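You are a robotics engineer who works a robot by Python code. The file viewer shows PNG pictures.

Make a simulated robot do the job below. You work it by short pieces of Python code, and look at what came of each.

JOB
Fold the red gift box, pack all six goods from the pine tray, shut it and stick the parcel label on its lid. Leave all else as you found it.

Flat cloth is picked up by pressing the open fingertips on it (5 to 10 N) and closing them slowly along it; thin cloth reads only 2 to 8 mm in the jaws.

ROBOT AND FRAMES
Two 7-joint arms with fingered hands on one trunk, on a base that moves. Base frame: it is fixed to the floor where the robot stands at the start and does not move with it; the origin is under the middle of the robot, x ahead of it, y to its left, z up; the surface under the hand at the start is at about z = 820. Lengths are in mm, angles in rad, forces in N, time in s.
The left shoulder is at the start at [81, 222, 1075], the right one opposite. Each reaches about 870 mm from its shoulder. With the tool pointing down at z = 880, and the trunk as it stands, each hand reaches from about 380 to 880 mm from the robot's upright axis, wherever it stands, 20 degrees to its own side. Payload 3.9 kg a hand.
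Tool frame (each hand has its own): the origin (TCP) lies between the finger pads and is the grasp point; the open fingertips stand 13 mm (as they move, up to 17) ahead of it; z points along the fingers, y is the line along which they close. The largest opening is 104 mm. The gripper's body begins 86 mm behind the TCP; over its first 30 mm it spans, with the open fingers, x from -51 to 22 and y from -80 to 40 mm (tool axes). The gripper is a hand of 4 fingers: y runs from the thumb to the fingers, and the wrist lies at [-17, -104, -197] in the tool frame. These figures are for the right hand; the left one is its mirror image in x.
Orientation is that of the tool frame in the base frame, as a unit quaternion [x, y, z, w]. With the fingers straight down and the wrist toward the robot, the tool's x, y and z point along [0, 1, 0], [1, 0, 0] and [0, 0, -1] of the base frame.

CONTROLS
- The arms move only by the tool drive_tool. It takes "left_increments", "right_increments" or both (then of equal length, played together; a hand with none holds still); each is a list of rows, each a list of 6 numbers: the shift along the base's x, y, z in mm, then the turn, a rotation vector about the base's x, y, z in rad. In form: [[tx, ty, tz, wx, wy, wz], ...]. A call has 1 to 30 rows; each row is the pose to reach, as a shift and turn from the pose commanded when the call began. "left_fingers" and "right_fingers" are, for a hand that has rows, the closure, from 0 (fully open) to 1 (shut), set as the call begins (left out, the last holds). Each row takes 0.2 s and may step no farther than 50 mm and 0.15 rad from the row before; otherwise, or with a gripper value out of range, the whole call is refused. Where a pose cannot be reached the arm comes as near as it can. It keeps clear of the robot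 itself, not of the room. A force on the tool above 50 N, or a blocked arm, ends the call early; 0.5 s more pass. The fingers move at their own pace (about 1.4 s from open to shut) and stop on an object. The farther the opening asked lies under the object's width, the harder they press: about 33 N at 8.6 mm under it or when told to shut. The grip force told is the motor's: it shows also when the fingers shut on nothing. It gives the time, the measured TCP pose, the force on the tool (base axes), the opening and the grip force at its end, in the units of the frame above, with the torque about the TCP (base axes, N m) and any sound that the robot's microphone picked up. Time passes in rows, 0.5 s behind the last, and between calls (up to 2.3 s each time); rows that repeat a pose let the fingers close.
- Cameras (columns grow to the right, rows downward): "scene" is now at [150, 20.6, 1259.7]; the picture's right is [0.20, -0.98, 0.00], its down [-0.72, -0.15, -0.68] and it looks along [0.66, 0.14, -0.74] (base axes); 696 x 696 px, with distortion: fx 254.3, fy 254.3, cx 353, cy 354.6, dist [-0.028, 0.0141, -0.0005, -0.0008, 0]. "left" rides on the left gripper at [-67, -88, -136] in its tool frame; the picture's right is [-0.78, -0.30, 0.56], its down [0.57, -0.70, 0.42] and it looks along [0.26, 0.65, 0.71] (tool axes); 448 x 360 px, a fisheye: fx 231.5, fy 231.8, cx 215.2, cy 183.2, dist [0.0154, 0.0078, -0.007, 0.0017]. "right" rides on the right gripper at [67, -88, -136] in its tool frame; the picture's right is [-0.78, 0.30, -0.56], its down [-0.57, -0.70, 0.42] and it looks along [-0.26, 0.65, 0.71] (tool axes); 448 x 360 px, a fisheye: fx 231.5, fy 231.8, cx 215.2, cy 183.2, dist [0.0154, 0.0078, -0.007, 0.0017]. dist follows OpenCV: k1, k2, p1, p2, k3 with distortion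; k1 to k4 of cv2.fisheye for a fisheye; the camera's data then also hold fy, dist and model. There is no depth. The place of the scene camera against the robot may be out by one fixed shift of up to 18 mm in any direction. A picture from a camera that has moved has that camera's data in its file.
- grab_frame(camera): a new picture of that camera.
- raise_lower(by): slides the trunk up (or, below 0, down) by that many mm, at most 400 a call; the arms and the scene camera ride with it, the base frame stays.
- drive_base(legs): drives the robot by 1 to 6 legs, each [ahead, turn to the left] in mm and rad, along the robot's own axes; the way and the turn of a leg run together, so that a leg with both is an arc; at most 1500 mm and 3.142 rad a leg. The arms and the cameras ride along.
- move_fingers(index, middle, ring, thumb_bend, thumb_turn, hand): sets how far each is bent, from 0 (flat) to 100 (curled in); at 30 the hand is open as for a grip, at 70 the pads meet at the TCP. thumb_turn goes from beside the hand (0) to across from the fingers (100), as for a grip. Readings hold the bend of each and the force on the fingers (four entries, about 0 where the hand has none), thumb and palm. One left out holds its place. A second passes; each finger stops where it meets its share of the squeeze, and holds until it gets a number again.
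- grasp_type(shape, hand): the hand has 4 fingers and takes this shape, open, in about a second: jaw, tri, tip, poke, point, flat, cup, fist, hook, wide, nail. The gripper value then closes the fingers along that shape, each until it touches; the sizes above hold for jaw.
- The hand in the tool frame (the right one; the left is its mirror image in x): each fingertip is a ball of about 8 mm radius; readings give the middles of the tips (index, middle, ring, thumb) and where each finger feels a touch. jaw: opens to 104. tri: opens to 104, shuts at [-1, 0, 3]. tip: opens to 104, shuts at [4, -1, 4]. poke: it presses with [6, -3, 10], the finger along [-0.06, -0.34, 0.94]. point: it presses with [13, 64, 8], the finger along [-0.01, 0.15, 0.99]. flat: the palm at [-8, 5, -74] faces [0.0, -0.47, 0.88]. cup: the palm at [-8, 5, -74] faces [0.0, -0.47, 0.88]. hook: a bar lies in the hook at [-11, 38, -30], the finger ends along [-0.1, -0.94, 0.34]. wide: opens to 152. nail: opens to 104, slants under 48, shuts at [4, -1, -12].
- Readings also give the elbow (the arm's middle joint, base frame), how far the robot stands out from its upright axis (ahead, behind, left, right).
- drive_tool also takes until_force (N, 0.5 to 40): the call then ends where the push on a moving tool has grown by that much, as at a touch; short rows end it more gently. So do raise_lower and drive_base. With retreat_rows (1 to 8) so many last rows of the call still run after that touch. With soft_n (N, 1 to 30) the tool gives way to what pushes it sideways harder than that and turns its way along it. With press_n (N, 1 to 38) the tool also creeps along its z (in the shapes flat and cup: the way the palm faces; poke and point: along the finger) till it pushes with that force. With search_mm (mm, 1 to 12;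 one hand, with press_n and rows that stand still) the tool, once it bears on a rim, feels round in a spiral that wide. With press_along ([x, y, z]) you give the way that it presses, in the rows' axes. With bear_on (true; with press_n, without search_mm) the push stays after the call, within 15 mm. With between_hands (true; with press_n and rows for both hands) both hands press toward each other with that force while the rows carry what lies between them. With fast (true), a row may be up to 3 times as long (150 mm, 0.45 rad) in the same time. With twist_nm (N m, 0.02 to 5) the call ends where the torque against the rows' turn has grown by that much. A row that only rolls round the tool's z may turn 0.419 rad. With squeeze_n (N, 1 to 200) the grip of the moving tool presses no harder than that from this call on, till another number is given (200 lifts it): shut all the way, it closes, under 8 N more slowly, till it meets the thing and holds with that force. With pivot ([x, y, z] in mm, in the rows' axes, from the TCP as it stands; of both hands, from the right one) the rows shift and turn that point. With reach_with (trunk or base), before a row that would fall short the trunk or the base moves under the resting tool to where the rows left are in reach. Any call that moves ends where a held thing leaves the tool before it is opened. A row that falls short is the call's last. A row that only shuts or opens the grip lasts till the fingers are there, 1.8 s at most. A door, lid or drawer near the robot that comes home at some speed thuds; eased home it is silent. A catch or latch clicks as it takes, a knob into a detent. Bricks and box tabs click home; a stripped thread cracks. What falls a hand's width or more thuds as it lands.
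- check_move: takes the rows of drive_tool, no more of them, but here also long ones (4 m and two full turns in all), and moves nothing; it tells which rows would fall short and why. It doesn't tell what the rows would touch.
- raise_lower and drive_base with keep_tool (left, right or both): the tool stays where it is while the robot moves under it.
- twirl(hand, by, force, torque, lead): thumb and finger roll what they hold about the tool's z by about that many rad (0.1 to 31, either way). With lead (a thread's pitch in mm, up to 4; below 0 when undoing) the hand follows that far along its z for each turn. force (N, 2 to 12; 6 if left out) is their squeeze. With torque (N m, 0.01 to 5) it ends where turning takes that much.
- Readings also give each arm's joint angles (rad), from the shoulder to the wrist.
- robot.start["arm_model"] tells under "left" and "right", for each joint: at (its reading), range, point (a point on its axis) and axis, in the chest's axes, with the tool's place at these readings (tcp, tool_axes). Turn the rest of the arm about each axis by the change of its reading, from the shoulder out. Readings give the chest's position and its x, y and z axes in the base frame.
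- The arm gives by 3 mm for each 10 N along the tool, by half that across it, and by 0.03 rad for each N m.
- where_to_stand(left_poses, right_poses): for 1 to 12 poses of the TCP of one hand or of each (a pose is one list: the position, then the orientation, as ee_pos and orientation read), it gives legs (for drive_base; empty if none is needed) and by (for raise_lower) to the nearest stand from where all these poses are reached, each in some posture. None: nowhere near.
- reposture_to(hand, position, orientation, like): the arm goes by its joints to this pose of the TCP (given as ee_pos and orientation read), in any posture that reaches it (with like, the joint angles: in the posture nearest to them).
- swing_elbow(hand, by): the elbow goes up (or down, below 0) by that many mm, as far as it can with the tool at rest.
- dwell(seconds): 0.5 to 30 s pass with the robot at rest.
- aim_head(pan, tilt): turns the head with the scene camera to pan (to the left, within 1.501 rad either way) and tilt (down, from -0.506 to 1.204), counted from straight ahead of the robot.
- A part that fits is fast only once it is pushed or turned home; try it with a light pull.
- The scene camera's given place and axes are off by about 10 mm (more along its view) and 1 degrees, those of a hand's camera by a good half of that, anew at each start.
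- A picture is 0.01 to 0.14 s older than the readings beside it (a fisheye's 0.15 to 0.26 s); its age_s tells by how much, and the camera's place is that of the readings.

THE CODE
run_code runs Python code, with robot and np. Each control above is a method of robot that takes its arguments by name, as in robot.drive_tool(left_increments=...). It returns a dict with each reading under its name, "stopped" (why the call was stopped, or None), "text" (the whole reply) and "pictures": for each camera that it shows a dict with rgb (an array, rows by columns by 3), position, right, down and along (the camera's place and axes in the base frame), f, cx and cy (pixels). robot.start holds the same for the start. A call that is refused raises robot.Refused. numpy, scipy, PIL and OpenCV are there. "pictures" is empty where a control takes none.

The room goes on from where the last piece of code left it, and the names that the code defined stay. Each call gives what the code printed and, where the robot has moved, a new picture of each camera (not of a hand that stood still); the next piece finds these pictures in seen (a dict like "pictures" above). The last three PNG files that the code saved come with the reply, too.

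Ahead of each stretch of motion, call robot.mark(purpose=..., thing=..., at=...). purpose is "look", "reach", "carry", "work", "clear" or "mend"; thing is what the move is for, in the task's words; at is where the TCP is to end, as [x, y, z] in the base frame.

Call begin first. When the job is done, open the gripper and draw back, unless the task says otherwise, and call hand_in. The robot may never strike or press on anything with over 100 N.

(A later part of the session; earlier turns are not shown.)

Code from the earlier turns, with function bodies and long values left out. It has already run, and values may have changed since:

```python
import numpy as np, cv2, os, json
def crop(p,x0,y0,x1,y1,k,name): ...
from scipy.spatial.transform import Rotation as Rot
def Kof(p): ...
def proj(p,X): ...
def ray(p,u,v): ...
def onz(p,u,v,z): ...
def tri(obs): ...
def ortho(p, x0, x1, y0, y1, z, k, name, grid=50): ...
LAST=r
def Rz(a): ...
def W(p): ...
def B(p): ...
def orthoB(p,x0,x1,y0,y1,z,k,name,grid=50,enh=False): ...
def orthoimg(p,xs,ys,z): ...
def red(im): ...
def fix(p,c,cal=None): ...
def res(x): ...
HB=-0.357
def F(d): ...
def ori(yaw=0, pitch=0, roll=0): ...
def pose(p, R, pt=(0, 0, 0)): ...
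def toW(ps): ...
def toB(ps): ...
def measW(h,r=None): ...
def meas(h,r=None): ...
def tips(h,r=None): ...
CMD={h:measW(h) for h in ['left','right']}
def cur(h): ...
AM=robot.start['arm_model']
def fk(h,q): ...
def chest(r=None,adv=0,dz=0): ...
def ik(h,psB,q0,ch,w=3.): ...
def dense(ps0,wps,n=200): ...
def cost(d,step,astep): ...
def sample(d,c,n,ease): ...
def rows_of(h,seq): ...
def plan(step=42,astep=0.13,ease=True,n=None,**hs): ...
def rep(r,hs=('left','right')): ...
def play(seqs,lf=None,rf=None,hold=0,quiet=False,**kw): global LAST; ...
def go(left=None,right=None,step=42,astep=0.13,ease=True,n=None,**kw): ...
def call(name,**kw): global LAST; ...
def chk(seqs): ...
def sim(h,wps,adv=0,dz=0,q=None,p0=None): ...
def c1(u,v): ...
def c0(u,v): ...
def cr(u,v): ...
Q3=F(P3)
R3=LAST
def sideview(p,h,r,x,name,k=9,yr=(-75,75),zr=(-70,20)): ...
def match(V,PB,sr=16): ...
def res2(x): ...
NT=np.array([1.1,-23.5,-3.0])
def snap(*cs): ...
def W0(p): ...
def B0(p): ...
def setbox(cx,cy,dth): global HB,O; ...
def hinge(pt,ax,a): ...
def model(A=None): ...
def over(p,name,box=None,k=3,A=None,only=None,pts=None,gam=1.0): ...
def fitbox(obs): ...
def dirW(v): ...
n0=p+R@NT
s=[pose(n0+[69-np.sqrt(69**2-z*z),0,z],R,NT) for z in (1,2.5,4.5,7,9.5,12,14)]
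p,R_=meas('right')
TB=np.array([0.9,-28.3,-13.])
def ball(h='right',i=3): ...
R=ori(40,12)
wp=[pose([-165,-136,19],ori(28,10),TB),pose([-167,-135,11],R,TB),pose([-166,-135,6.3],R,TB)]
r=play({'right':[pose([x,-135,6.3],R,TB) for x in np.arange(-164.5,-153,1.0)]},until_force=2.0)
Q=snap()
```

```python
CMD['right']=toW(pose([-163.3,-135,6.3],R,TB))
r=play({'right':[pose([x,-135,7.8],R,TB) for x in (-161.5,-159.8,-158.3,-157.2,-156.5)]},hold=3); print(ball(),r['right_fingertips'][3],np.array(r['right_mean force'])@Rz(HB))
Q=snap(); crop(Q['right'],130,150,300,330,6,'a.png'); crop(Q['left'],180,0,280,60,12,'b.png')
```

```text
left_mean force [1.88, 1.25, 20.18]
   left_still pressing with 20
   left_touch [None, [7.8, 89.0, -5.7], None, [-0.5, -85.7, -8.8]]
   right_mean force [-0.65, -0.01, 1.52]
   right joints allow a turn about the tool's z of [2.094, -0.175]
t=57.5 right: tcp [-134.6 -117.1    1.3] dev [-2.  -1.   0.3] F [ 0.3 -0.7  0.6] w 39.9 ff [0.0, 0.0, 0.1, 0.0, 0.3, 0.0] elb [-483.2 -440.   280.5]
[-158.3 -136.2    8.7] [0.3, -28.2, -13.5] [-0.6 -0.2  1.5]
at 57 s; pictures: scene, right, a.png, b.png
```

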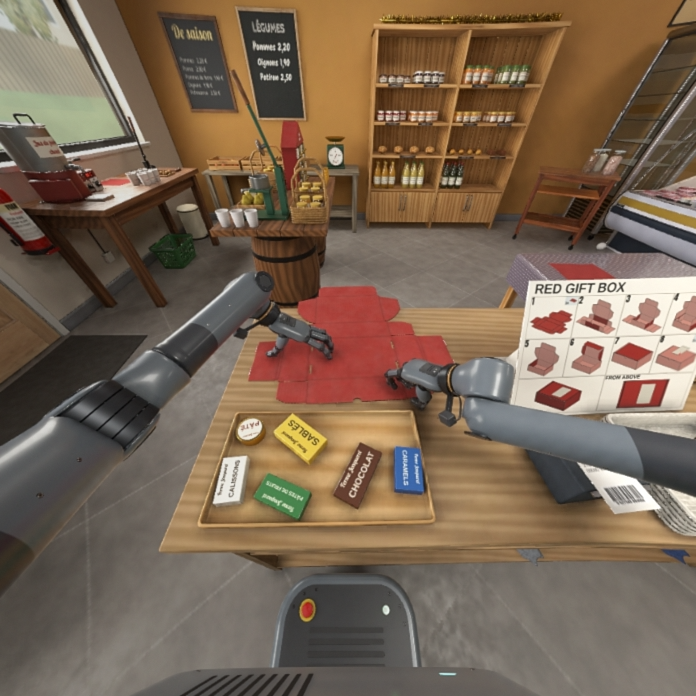

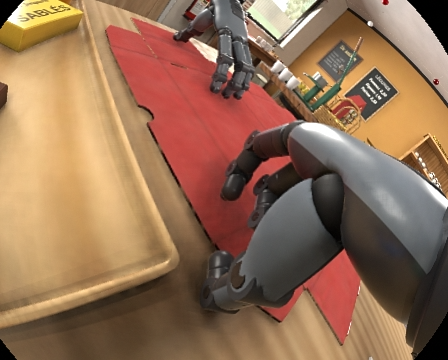

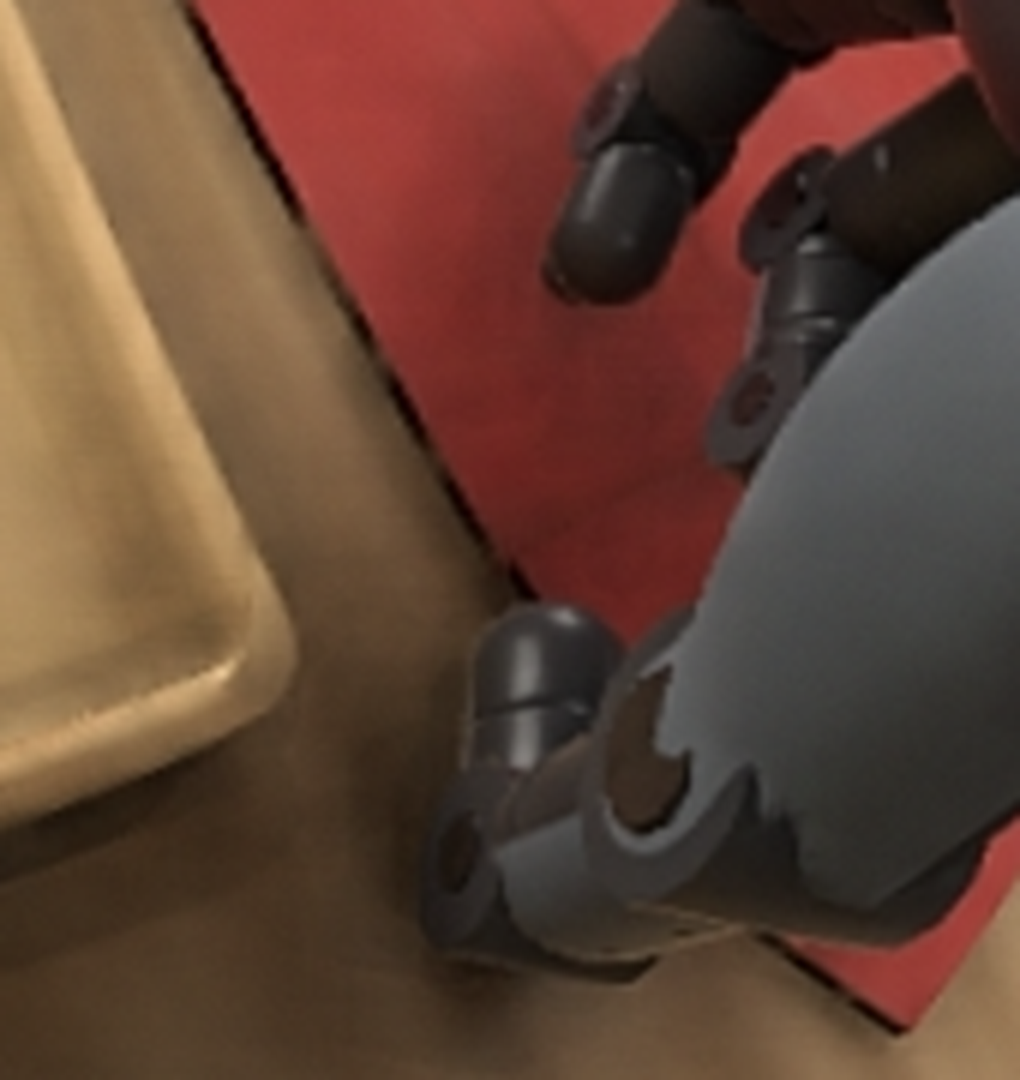

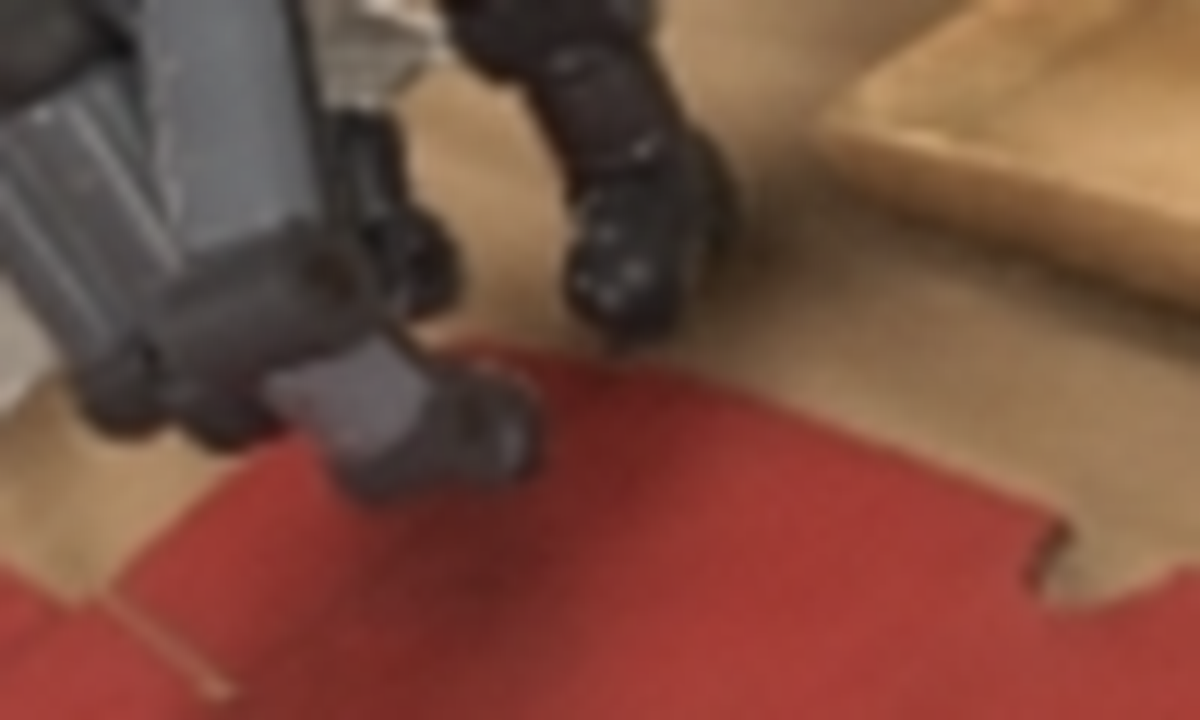

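```python
r=play({'right':[pose([x,-135,7.0],R,TB) for x in (-155,-153.5,-152.3,-151.3)]},hold=3); print(ball(),r['right_fingertips'][3],np.array(r['right_mean force'])@Rz(HB))
Q=snap(); crop(Q['right'],130,150,300,330,6,'a.png'); crop(Q['left'],180,0,280,60,12,'b.png')
```

```text
left_mean force [3.4, -0.05, 18.88]
   left_still pressing with 20
   left_touch [None, [8.0, 89.1, -5.4], None, [-0.1, -85.1, -7.3]]
   right_mean force [-4.44, 1.1, 3.01]
   right_touch [None, None, None, [0.0, -27.6, -4.4]]
   right joints allow a turn about the tool's z of [2.094, -0.175]
t=59.0 right: tcp [-132.2 -116.5    2.8] dev [-4.8 -0.3  2.6] F [-4.7  0.4  1.7] w 39.3 ff [0.0, 0.0, 0.0, 0.0, 7.4, 0.1] elb [-480.8 -437.   277.8]
[-156.8 -135.6    9.4] [0.8, -29.1, -12.8] [-4.6 -0.1  3. ]
at 59 s; pictures: scene, right, a.png, b.png
```

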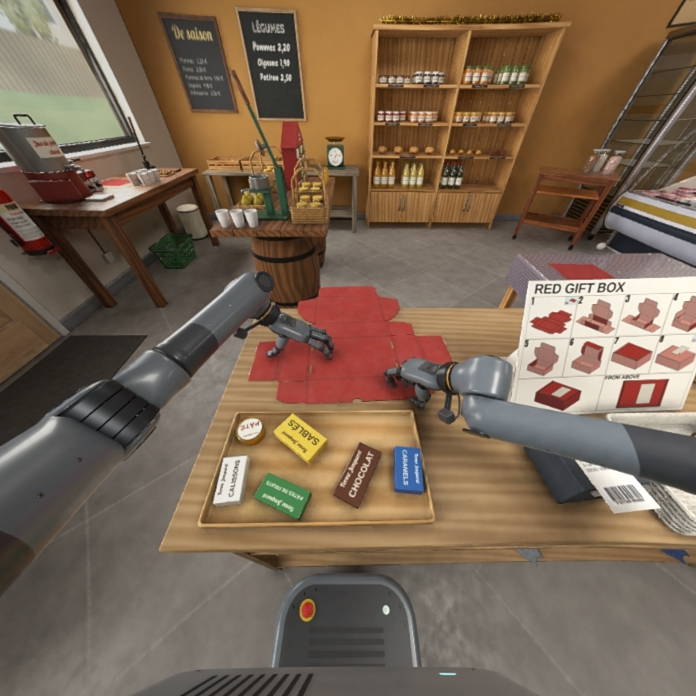

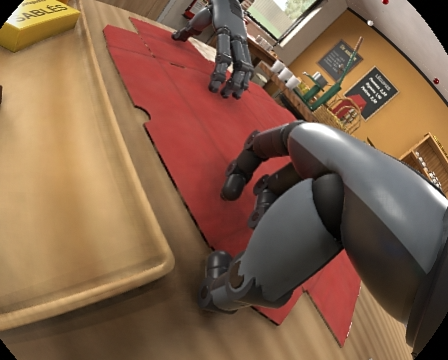

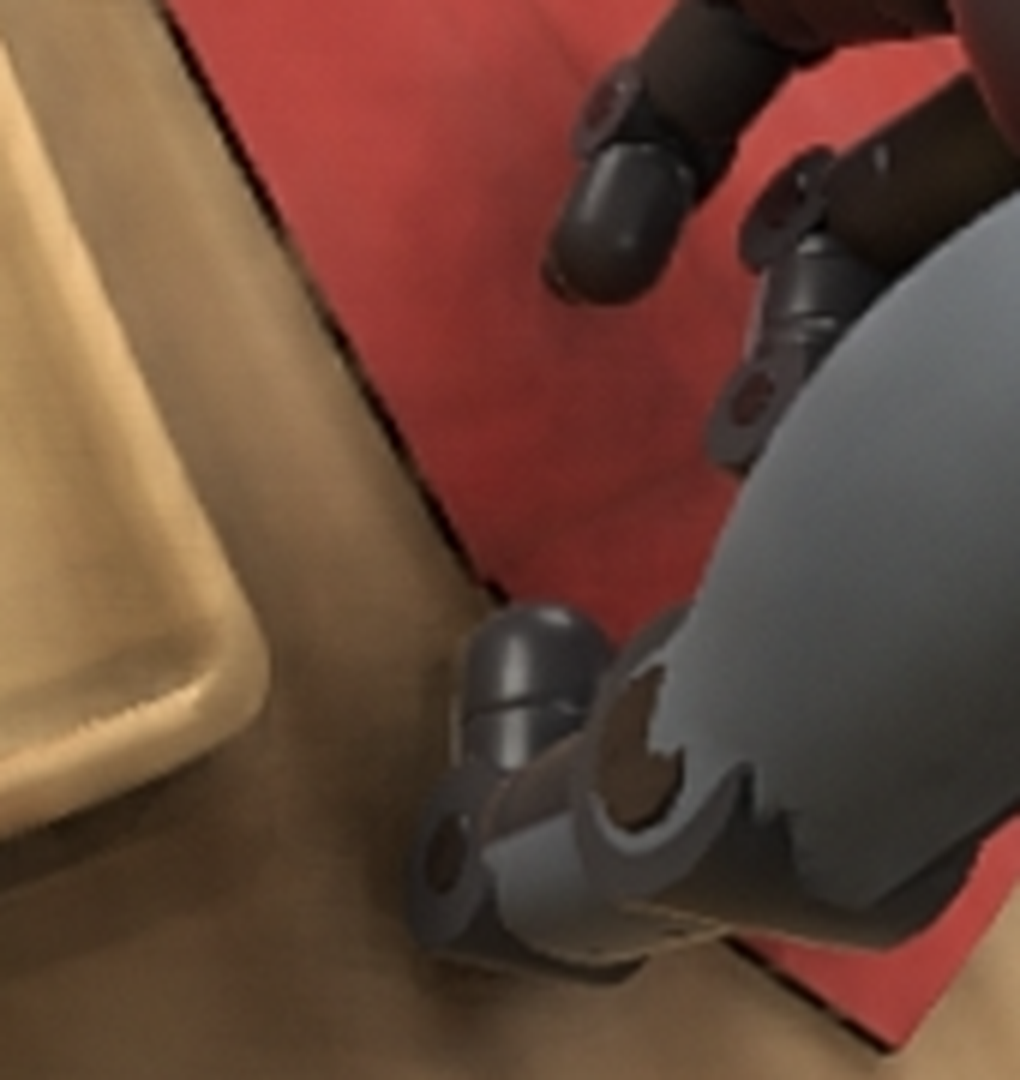

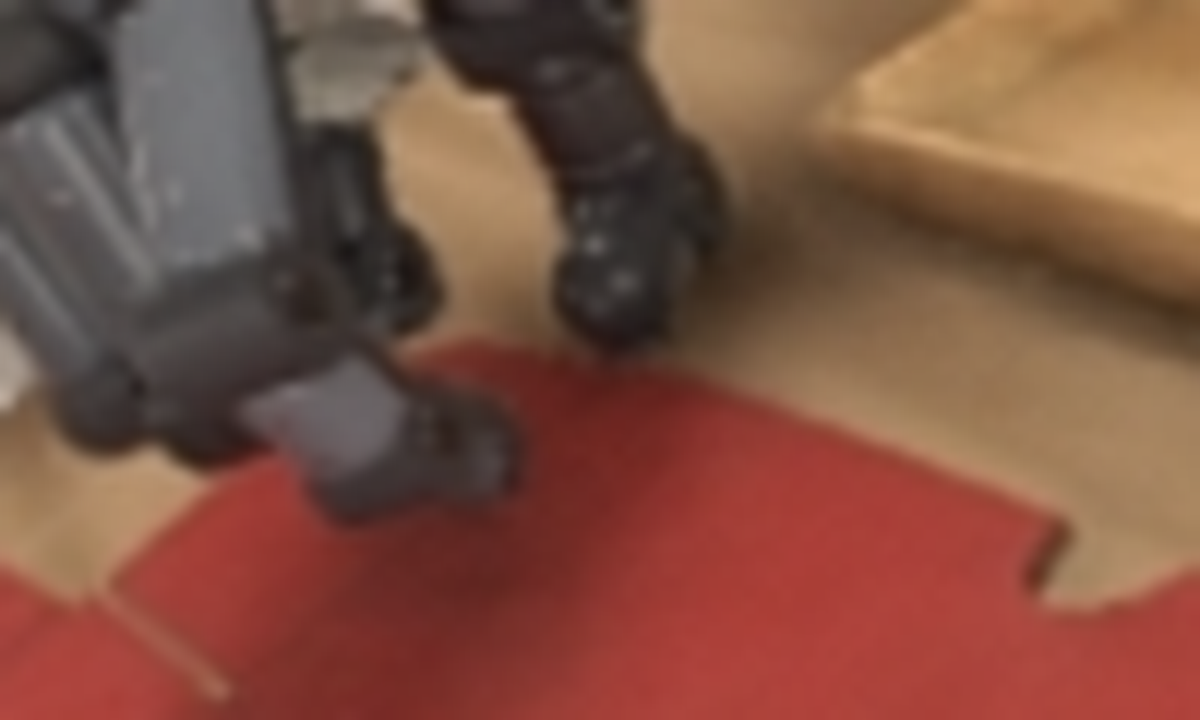

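```python
robot.mark(purpose="work",thing="front wall of the red gift box",at=W(pose([-149,-135,17],R,TB)[0]).tolist())
r=play({'right':[pose([x,-135,z],R,TB) for x,z in ((-150.8,9),(-150.3,11.5),(-149.7,14.5),(-149,17))]},hold=2); print(ball(),r['right_fingertips'][3],np.array(r['right_mean force'])@Rz(HB))
Q=snap(); crop(Q['right'],100,0,340,330,4,'a.png'); crop(Q['left'],180,0,280,60,12,'b.png')
```

```text
left_mean force [1.46, 0.43, 20.1]
   left_still pressing with 20
   left_touch [None, [8.3, 89.3, -4.9], None, [-0.5, -85.2, -8.3]]
   right_mean force [-0.45, 0.11, -0.01]
   right joints allow a turn about the tool's z of [2.443, -0.175]
t=61.4 right: tcp [-127.7 -115.7   10.5] dev [-2.5  0.4  0.3] F [-0.1  0.9 -0.1] w 39.4 ff [0.0, 0.0, 0.0, 0.0, 0.0, 0.0] elb [-479.4 -440.5  285.8]
[-151.7 -135.9   17.1] [-0.2, -29.3, -13.0] [-0.5 -0.  -0. ]
at 61 s; pictures: scene, right, a.png, b.png
```

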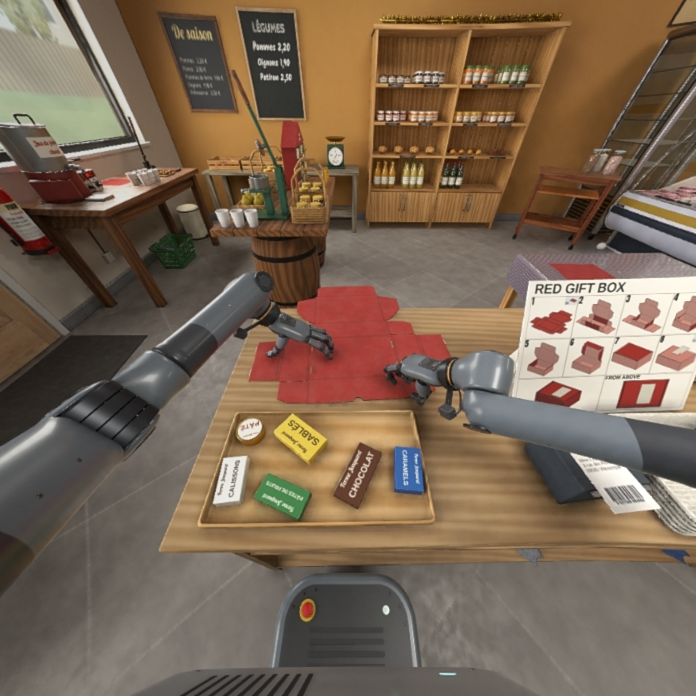

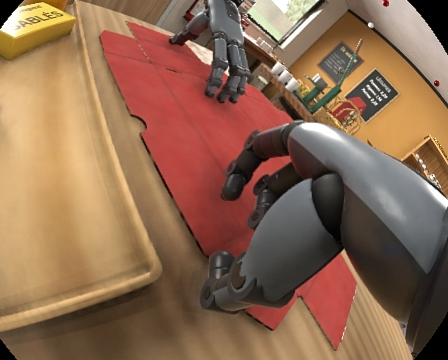

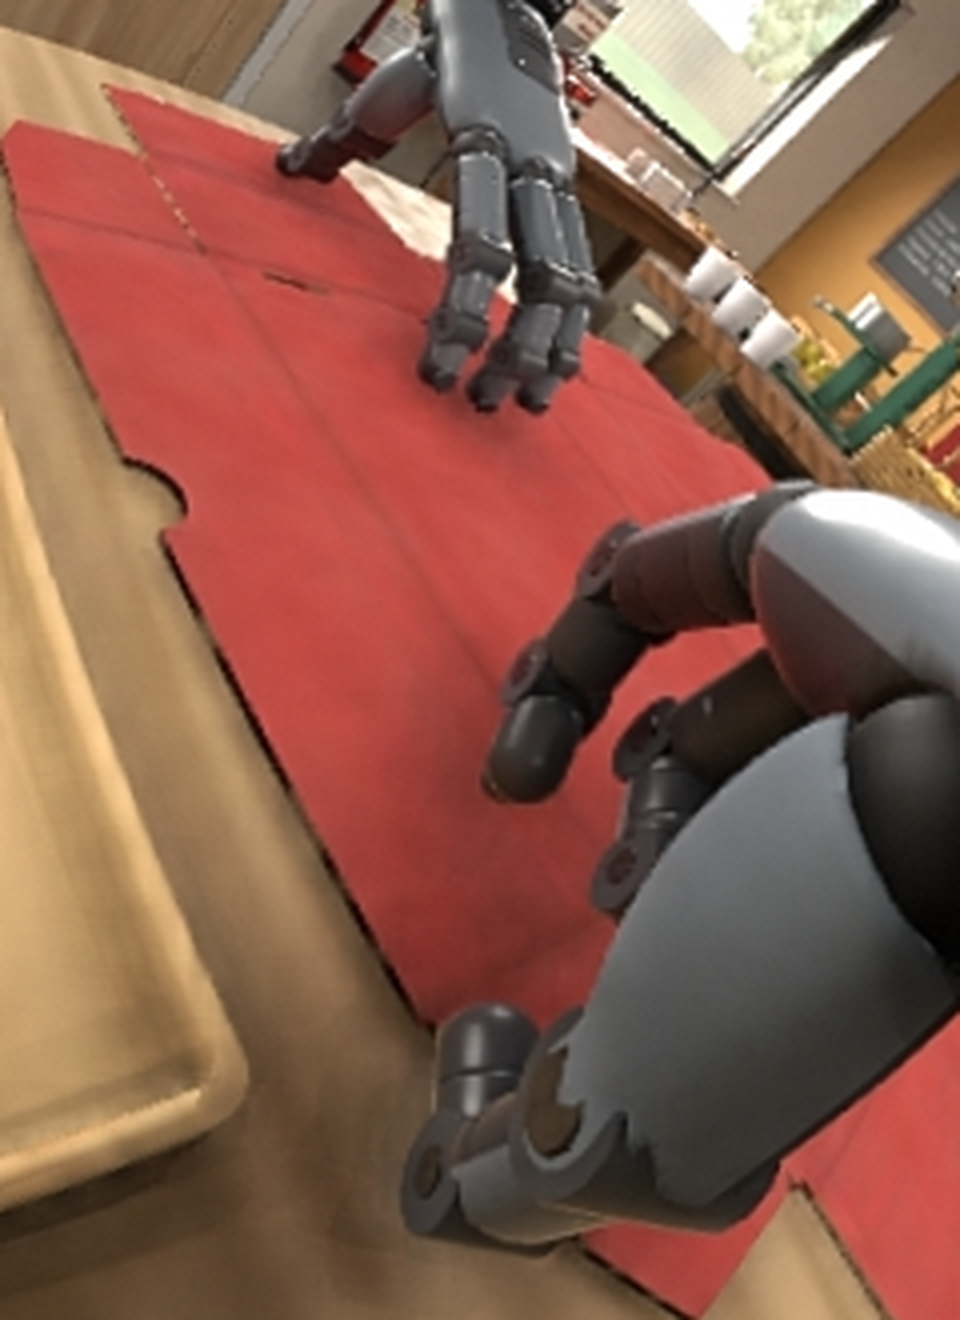

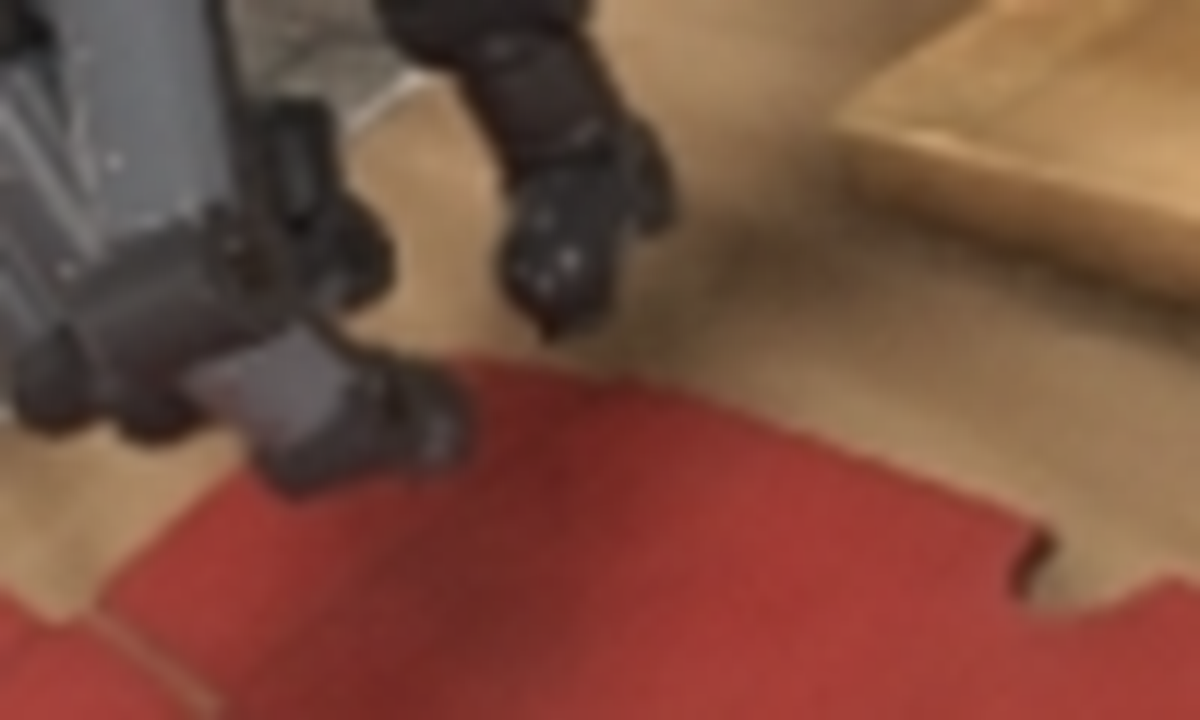

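```python
g=robot.grab_frame(camera='scene')
def arm_caps(h,q,ch):
    pc,Rc=ch; m=AM[h]; Rm=np.eye(3); t=np.zeros(3); pts=[];axs=[]
    for i in range(7):
        a=np.array(m['axis'][i]);a=a/np.linalg.norm(a);p=np.array(m['point'][i])
        pts.append(Rm@p+t); axs.append(Rm@a)
        Ri=Rot.from_rotvec(a*(q[i]-m['at'][i])).as_matrix(); t=t+Rm@(p-Ri@p); Rm=Rm@Ri
    return np.array(pts)@Rc.T+pc,np.array(axs)@Rc.T
pts,axs=arm_caps('right',R3['right_joint angles'],chest(R3))
over(Q3['scene'],'a.png',(330,320,696,560),3,only=[],pts=B([pts[5],pts[5]+60*axs[5],pts[5]+30*axs[5],pts[4],pts[3],pts[6]]))
print(proj(Q3['scene'],[pts[5],pts[5]+60*axs[5],pts[5]-60*axs[5]]))
orthoB(Q['scene'],-260,400,-330,380,3,1.7,'b.png')
```

```text
[[418.1 379.3]
 [426.2 333.2]
 [410.1 424.5]]
at 61 s; pictures: a.png, b.png
```

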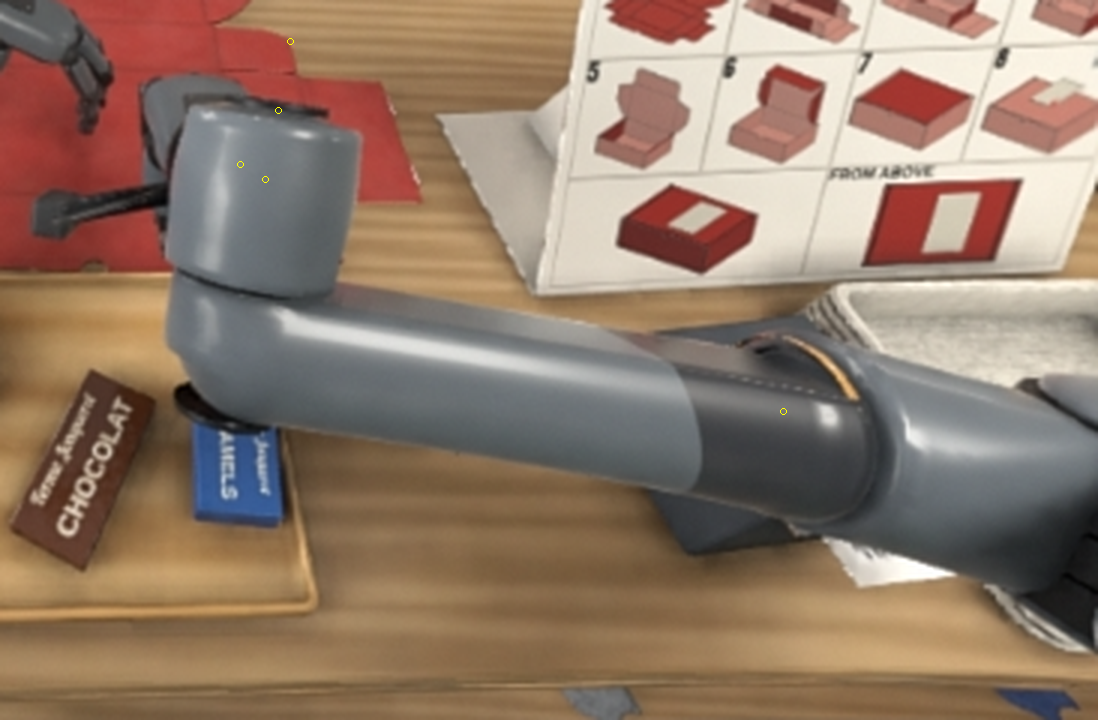

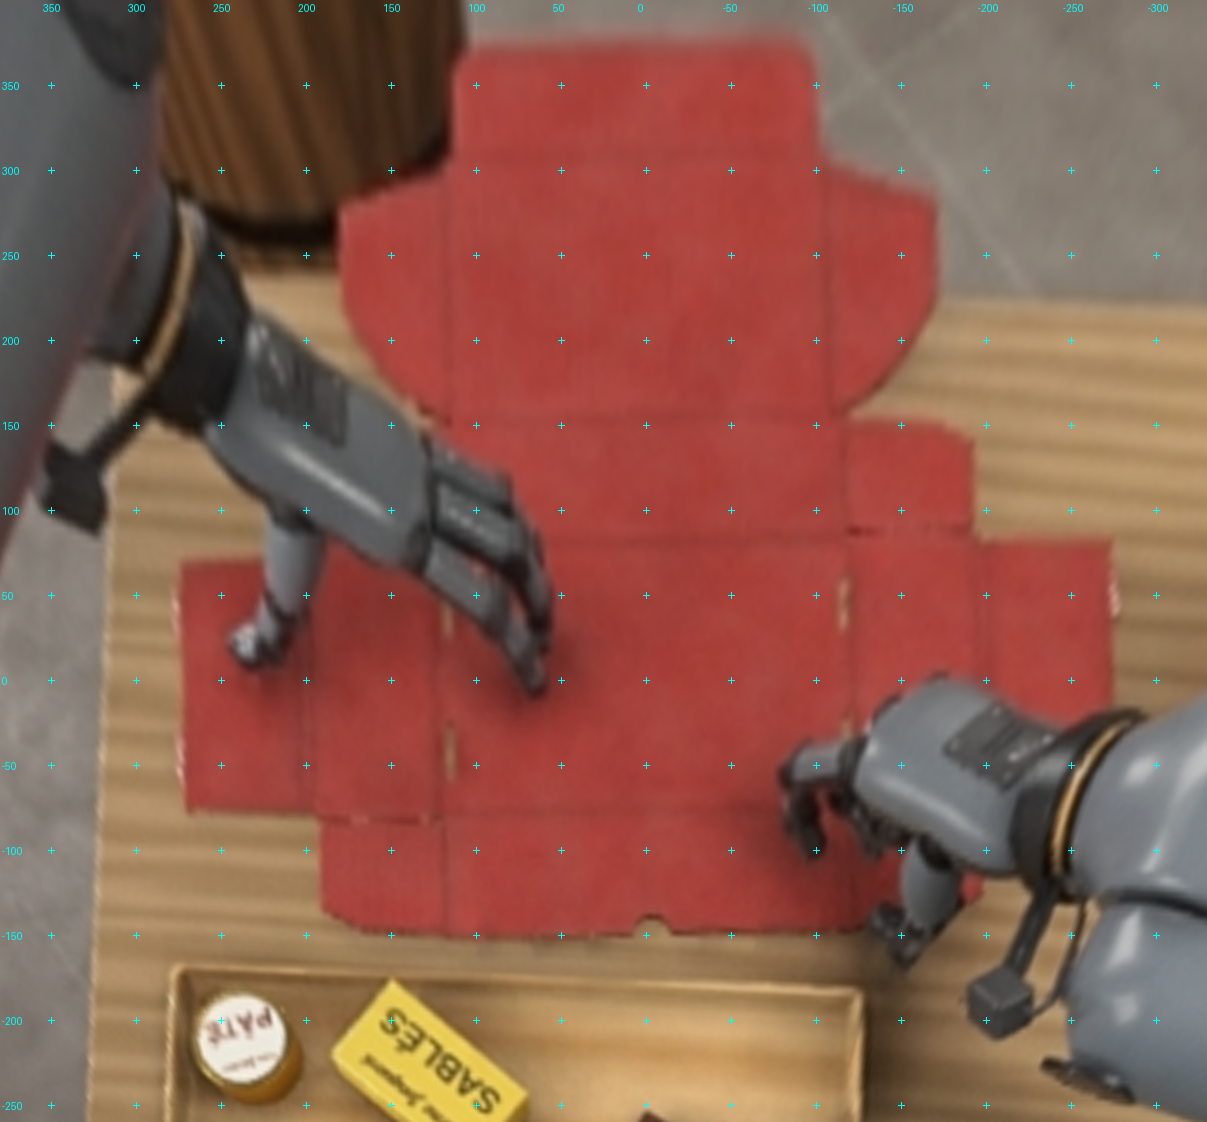

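```python
setbox(1.5,-1,0.9)
def boxd(P,lo,hi): return np.linalg.norm(np.maximum(np.maximum(np.array(lo)-P,P-np.array(hi)),0),axis=-1)
def statics(Pw):
    P=B0(Pw); out={}
    a=np.array([-158,-336,0.]); u=np.array([149,16,267.]); Lu=np.linalg.norm(u); u/=Lu; v=np.array([0.085,-1,0]); v-=u*(v@u); v/=np.linalg.norm(v); n=np.cross(u,v)
    out['board']=boxd(np.stack([(P-a)@u,(P-a)@v,(P-a)@n],-1),[0,0,-3],[Lu,430,3])
    out['printer']=boxd(P,[-368,-482,0],[-210,-345,80]); out['baskets']=boxd(P,[-390,-760,0],[-130,-500,90])
    out['goods']=boxd(P,[-400,-130,0],[-175,283,42])
    T=P@Rz(0.068); out['table']=boxd(T,[-414,-1500,-110],[266,347,0])
    return out
def spheres(h,q,ch):
    pts,axs=arm_caps(h,q,ch); g=-1 if h=='right' else 1; a6=axs[5]*g; S={}
    def seg(n,a,b,r0,r1,k=8): S[n]=(np.linspace(a,b,k),np.linspace(r0,r1,k))
    seg('upper',pts[2],pts[3],55,55); seg('fore1',pts[3],pts[4],52,42); seg('fore2',pts[4],pts[5]+65*a6,42,32); seg('wrist',pts[5]+72*a6,pts[5]-15*a6,36,44)
    p,R,_=fk(h,q); p=ch[1]@p+ch[0]; R=ch[1]@R; m=np.array([-g,1,1])
    seg('hand',pts[5],p+R@(m*[-14,-35,-112]),38,36); seg('palm',p+R@(m*[-14,-35,-112]),p+R@(m*[-12,15,-92]),34,30,3); seg('cam',p+R@(m*[67,-88,-136]),p+R@(m*[70,-96,-146]),19,19,2)
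    return S
def clear(h,q,ch):
    best={}
    for n,(Pw,rad) in spheres(h,q,ch).items():
        for o,d in statics(Pw).items():
            v=(d-rad).min()
            if o not in best or v<best[o][0]: best[o]=(v,n)
    return {o:(int(v),n) for o,(v,n) in best.items() if v<60}
def sim(h,wps,adv=0,dz=0,q=None,p0=None):
    q=np.array(LAST[h+'_joint angles']) if q is None else q; ch=chest(adv=adv,dz=dz)
    if p0 is None: p0=cur(h); p0=(p0[0]+Rz(-HB)@ch[1][:,0]*adv+[0,0,dz],p0[1])
    for w in wps:
        d=dense(p0,[w]); c=cost(d,50,0.2); worst=0; cl={}
        for ps in sample(d,c,max(1,int(np.ceil(c[-1]))),False):
            q,e,pts=ik(h,ps,q,ch); worst=max(worst,e)
            for o,v in clear(h,q,ch).items():
                if o not in cl or v[0]<cl[o][0]: cl[o]=v
        print(h,w[0],'err %.1f/%.1f'%(e,worst),'q',[round(float(v),2) for v in q],'elb0',B0(W(pts[3])),cl); p0=w
    return q
print(clear('right',LAST['right_joint angles'],chest()))
TI=np.array([11.7,57.9,2.2])
Rp=ori(0,-6)
sim('right',[pose([-30,-150,55],ori(10,0),TI),pose([88,-212,35],Rp,TI),pose([88,-212,9.5],Rp,TI),pose([81,-35,9.5],Rp,TI),pose([0,145,30],ori(60,0)),pose([0,145,14],ori(60,0))])
sim('left',[pose([0,170,50],ori(-87,0)),pose([-110,400,70],ori(-80,30)),pose([-120,340,0],ori(-80,35)),pose([-130,290,58],ori(-90,0)),pose([-30,290,50],ori(-90,0))]);
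```

```text
box now [26.2 22.9  0. ] 6.600000000000001
{'goods': (55, 'hand')}
right [ -85.  -171.6   57.2] err 0.0/0.0 q [0.83, 1.25, -1.11, 2.04, 0.78, -0.92, 0.96] elb0 [-382.  -446.8  303. ] {}
right [  30.6 -223.7   43.2] err 0.0/0.0 q [1.04, 0.95, -1.14, 1.42, 1.03, -0.98, 0.73] elb0 [-312.1 -376.9  289.5] {'board': (46, 'wrist')}
right [  30.6 -223.7   17.7] err 0.0/0.0 q [1.01, 0.92, -1.16, 1.39, 1.0, -0.93, 0.74] elb0 [-312.  -372.3  278.5] {'board': (50, 'wrist')}
right [ 23.6 -46.7  17.7] err 0.0/0.0 q [1.11, 0.62, -1.23, 1.38, 0.81, -1.1, 1.05] elb0 [-276.6 -290.2  260.9] {}
right [  0. 145.  30.] err 0.1/0.1 q [1.25, 0.28, -1.19, 1.08, 1.35, -0.84, -0.14] elb0 [-261.4 -185.6  270.1] {}
right [  0. 145.  14.] err 0.0/0.0 q [1.23, 0.26, -1.2, 1.05, 1.35, -0.82, -0.16] elb0 [-263.9 -181.2  263.6] {}
left [  0. 170.  50.] err 0.0/0.0 q [0.86, 0.62, -0.52, 1.26, 1.45, -1.43, -0.97] elb0 [-339.3  365.3  218.9] {}
left [-110.  400.   70.] err 0.0/0.0 q [0.26, 0.91, 0.16, 1.36, 2.01, -1.62, -1.34] elb0 [-495.1  465.   185.3] {}
left [-120.  340.    0.] err 0.0/0.0 q [0.19, 0.76, 0.09, 1.38, 1.98, -1.51, -1.44] elb0 [-506.   436.7  146.5] {}
left [-130.  290.   58.] err 0.0/0.0 q [0.35, 0.95, -0.2, 1.84, 1.6, -1.53, -0.97] elb0 [-473.8  463.9  195.2] {}
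left [-30. 290.  50.] err 0.0/0.0 q [0.7, 0.79, -0.35, 1.33, 1.54, -1.57, -1.15] elb0 [-383.6  417.4  214.3] {}
at 61 s; pictures: none, as the robot has not moved
```

```python
def sync(*hs):
    for h in hs: CMD[h]=measW(h)
sync('right')
robot.mark(purpose="reach",thing="red gift box",at=W(pose([88,-212,9.5],Rp,TI)[0]).tolist())
pl,Rl=cur('left')
r=go(left=[(pl+[0,5,40],Rl),pose([-60,300,75],ori(-83,15)),pose([-110,400,75],ori(-80,30))],
     right=[pose(cur('right')[0]+[5,-3,32],cur('right')[1]),pose([20,-180,50],ori(10,-2),TI),pose([86,-212,34],Rp,TI),pose([88,-212,20],Rp,TI)],rf=0.0)
sync('left')
r=call('grasp_type',shape='tip',hand='left'); print(r['left_fingertips'],r['right_fingertips'],tips('right'))
Q=snap(); over(Q['right'],'a.png',(100,60,340,330),4,only=['ebR','oR','iR','dR'],pts=[tips('right')[0],[88,-212,0]])
```

```text
left joints allow a turn about the tool's z of [1.745, -4.014]
   right joints allow a turn about the tool's z of [1.571, -1.047]
t=64.4 left: tcp [-111.2  401.7   62.6] dev [ -1.2   1.7 -12.4] F [-0.7  0.7  0.1] w 151.8 ff [0.0, 0.0, 0.0, 0.0, 0.1, 0.1] elb [-462.4  501.7  191.1]
t=64.4 right: tcp [  33.1 -223.2   28.9] dev [2.4 0.5 0.7] F [ 0.1  0.4 -0.4] w 102.1 ff [0.1, 0.0, 0.1, 0.0, 0.1, 0.0] elb [-378.6 -359.8  291.4]
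[[-11.9, 59.6, 3.3], [10.5, -1.7, -41.9], [30.1, -7.5, -50.8], [0.5, -60.6, 1.5]] [[11.7, 57.5, 2.8], [-11.0, -4.5, -45.7], [-29.8, -7.7, -53.9], [0.2, -59.7, 1.2]] [[  90.1 -211.2   20.2]
 [  33.5 -234.3   74.7]
 [  31.1 -253.2   83. ]
 [ -26.3 -222.4   34. ]]
at 65 s; pictures: scene, right, left, a.png
```

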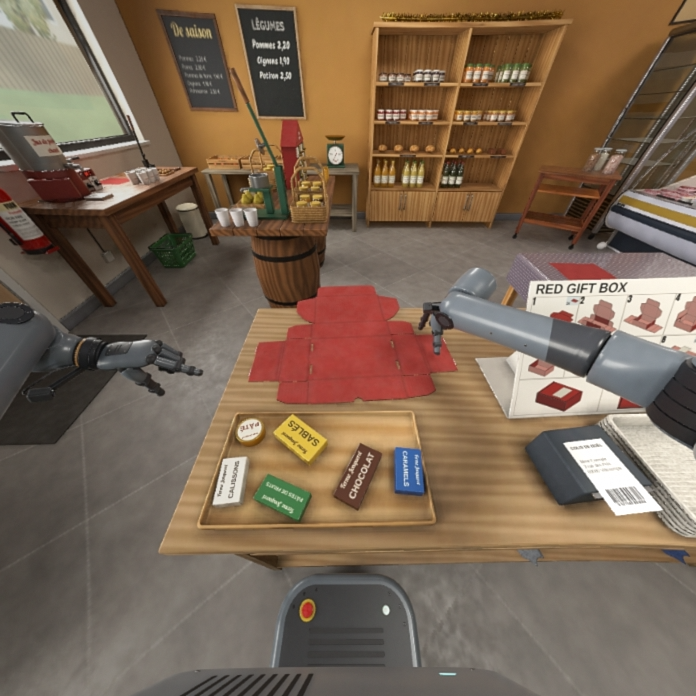

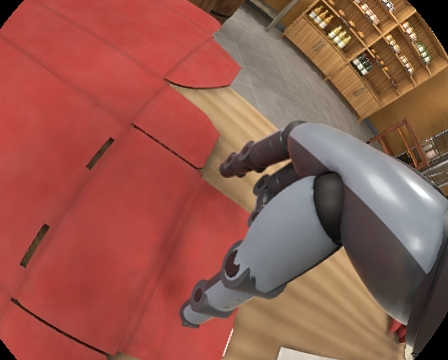

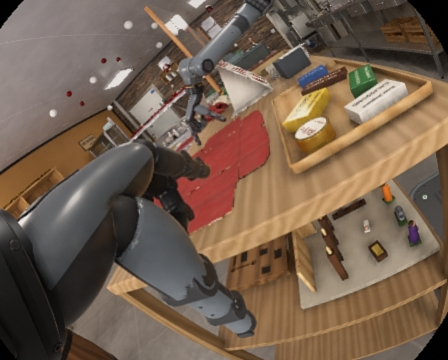

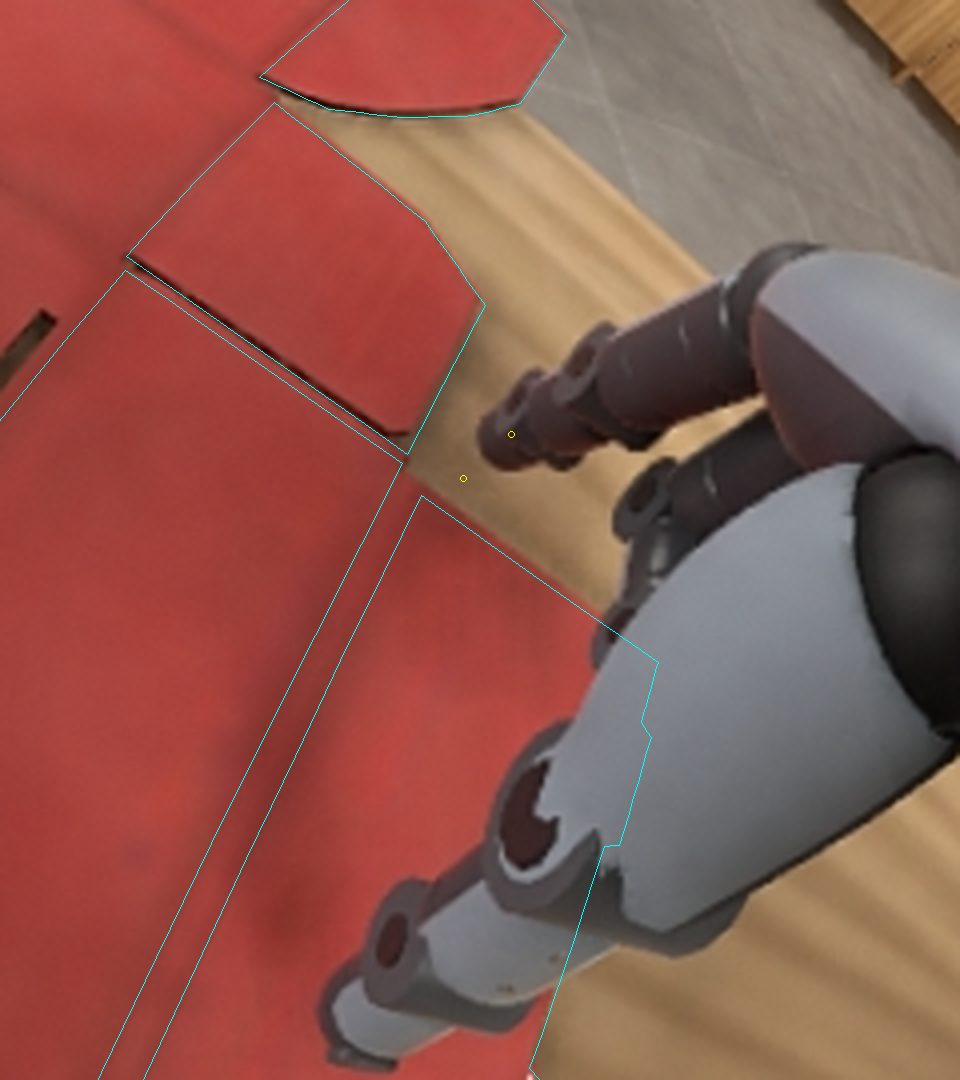

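```python
sync('right')
robot.mark(purpose="work",thing="red gift box",at=W(pose([82,-35,9],Rp,TI)[0]).tolist())
s=[pose(p,Rp,TI) for p in ([89,-211,14],[89,-210,10],[89,-207,8.3],[89,-203,8.3])]
r=play({'right':s},hold=1); print(tips('right')[0],r['right_touch'] if 'right_touch' in r else None)
r=go(right=[pose([84,-120,8.3],Rp,TI)],step=12); print(tips('right')[0])
Q=snap('scene','right'); orthoB(Q['scene'],-260,400,-280,480,3,1.7,'a.png')
```

```text
right_touch [[12.4, 59.3, 9.8], None, None, None]
   right joints allow a turn about the tool's z of [1.571, -1.047]
t=66.5 right: tcp [  31.6 -215.8   16.1] dev [-0.1 -1.1 -0.4] F [-0.  -0.8  0.7] w 102.1 ff [1.0, 0.0, 0.0, 0.0, 0.0, 0.0] elb [-374.8 -354.4  284.6]
[  88.4 -203.9    7.2] [[12.4, 59.3, 9.8], None, None, None]
   right_touch [[16.6, 58.0, 7.9], None, None, None]
   right joints allow a turn about the tool's z of [1.396, -1.222]
t=68.8 right: tcp [  25.4 -131.2   15.4] dev [-1.2  0.5 -1.1] F [ 0.9 -1.5  0.7] w 96.3 ff [1.2, 0.0, 0.0, 0.1, 0.0, 0.0] elb [-357.7 -327.1  276. ]
[  82.3 -119.4    6.6]
at 69 s; pictures: scene, right, a.png
```

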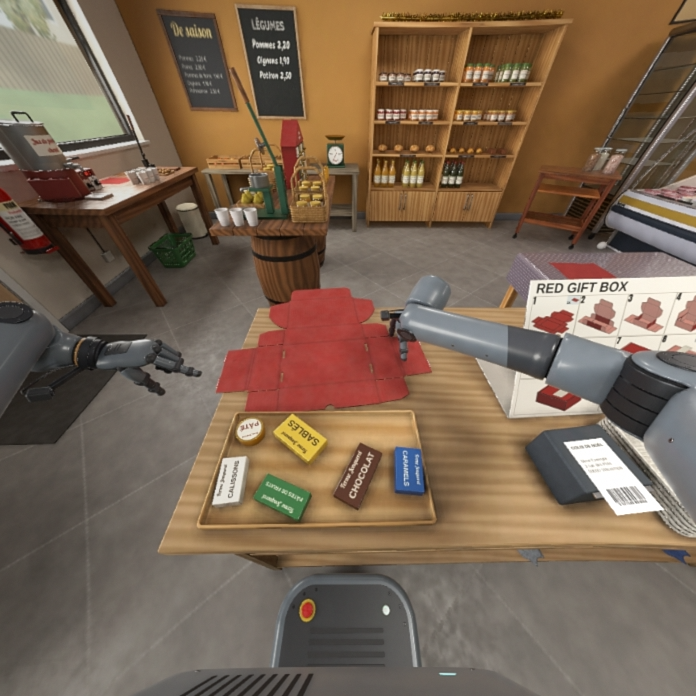

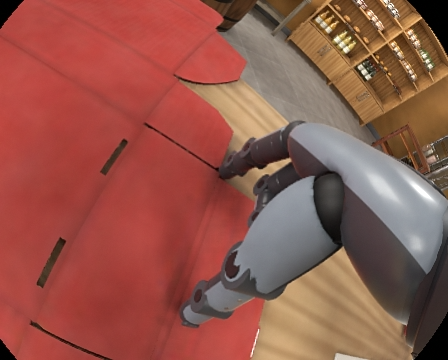

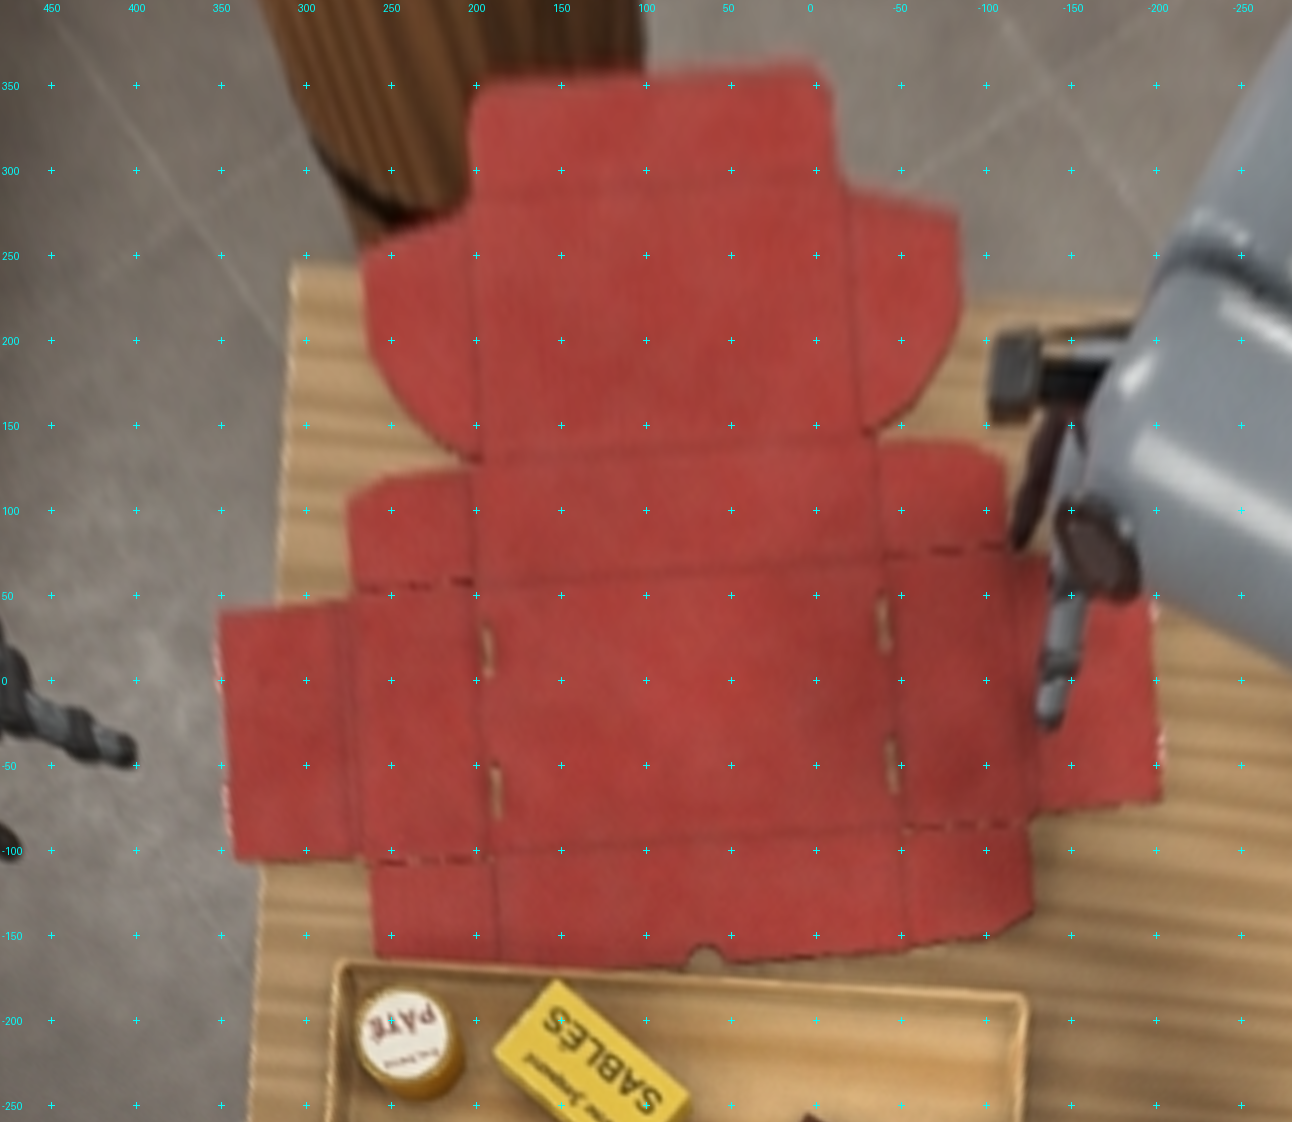

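```python
r=go(right=[pose([95,-17,8.3],Rp,TI)],step=12); print(tips('right')[0])
Q=snap(); orthoB(Q['scene'],-280,400,-200,560,3,1.7,'a.png'); crop(Q['left'],150,60,448,300,4,'b.png')
```

```text
right_touch [[15.9, 51.8, 11.6], None, None, None]
   right joints allow a turn about the tool's z of [1.047, -1.222]
t=72.3 right: tcp [ 35.2 -31.6  16.9] dev [-2.5 -2.9  0.4] F [-0.7 -1.3  2. ] w 97.5 ff [2.5, 0.0, 0.0, 0.1, 0.0, 0.1] elb [-325.  -260.3  269.2]
[ 81.2 -20.5   6.4]
at 72 s; pictures: scene, right, a.png, b.png
```

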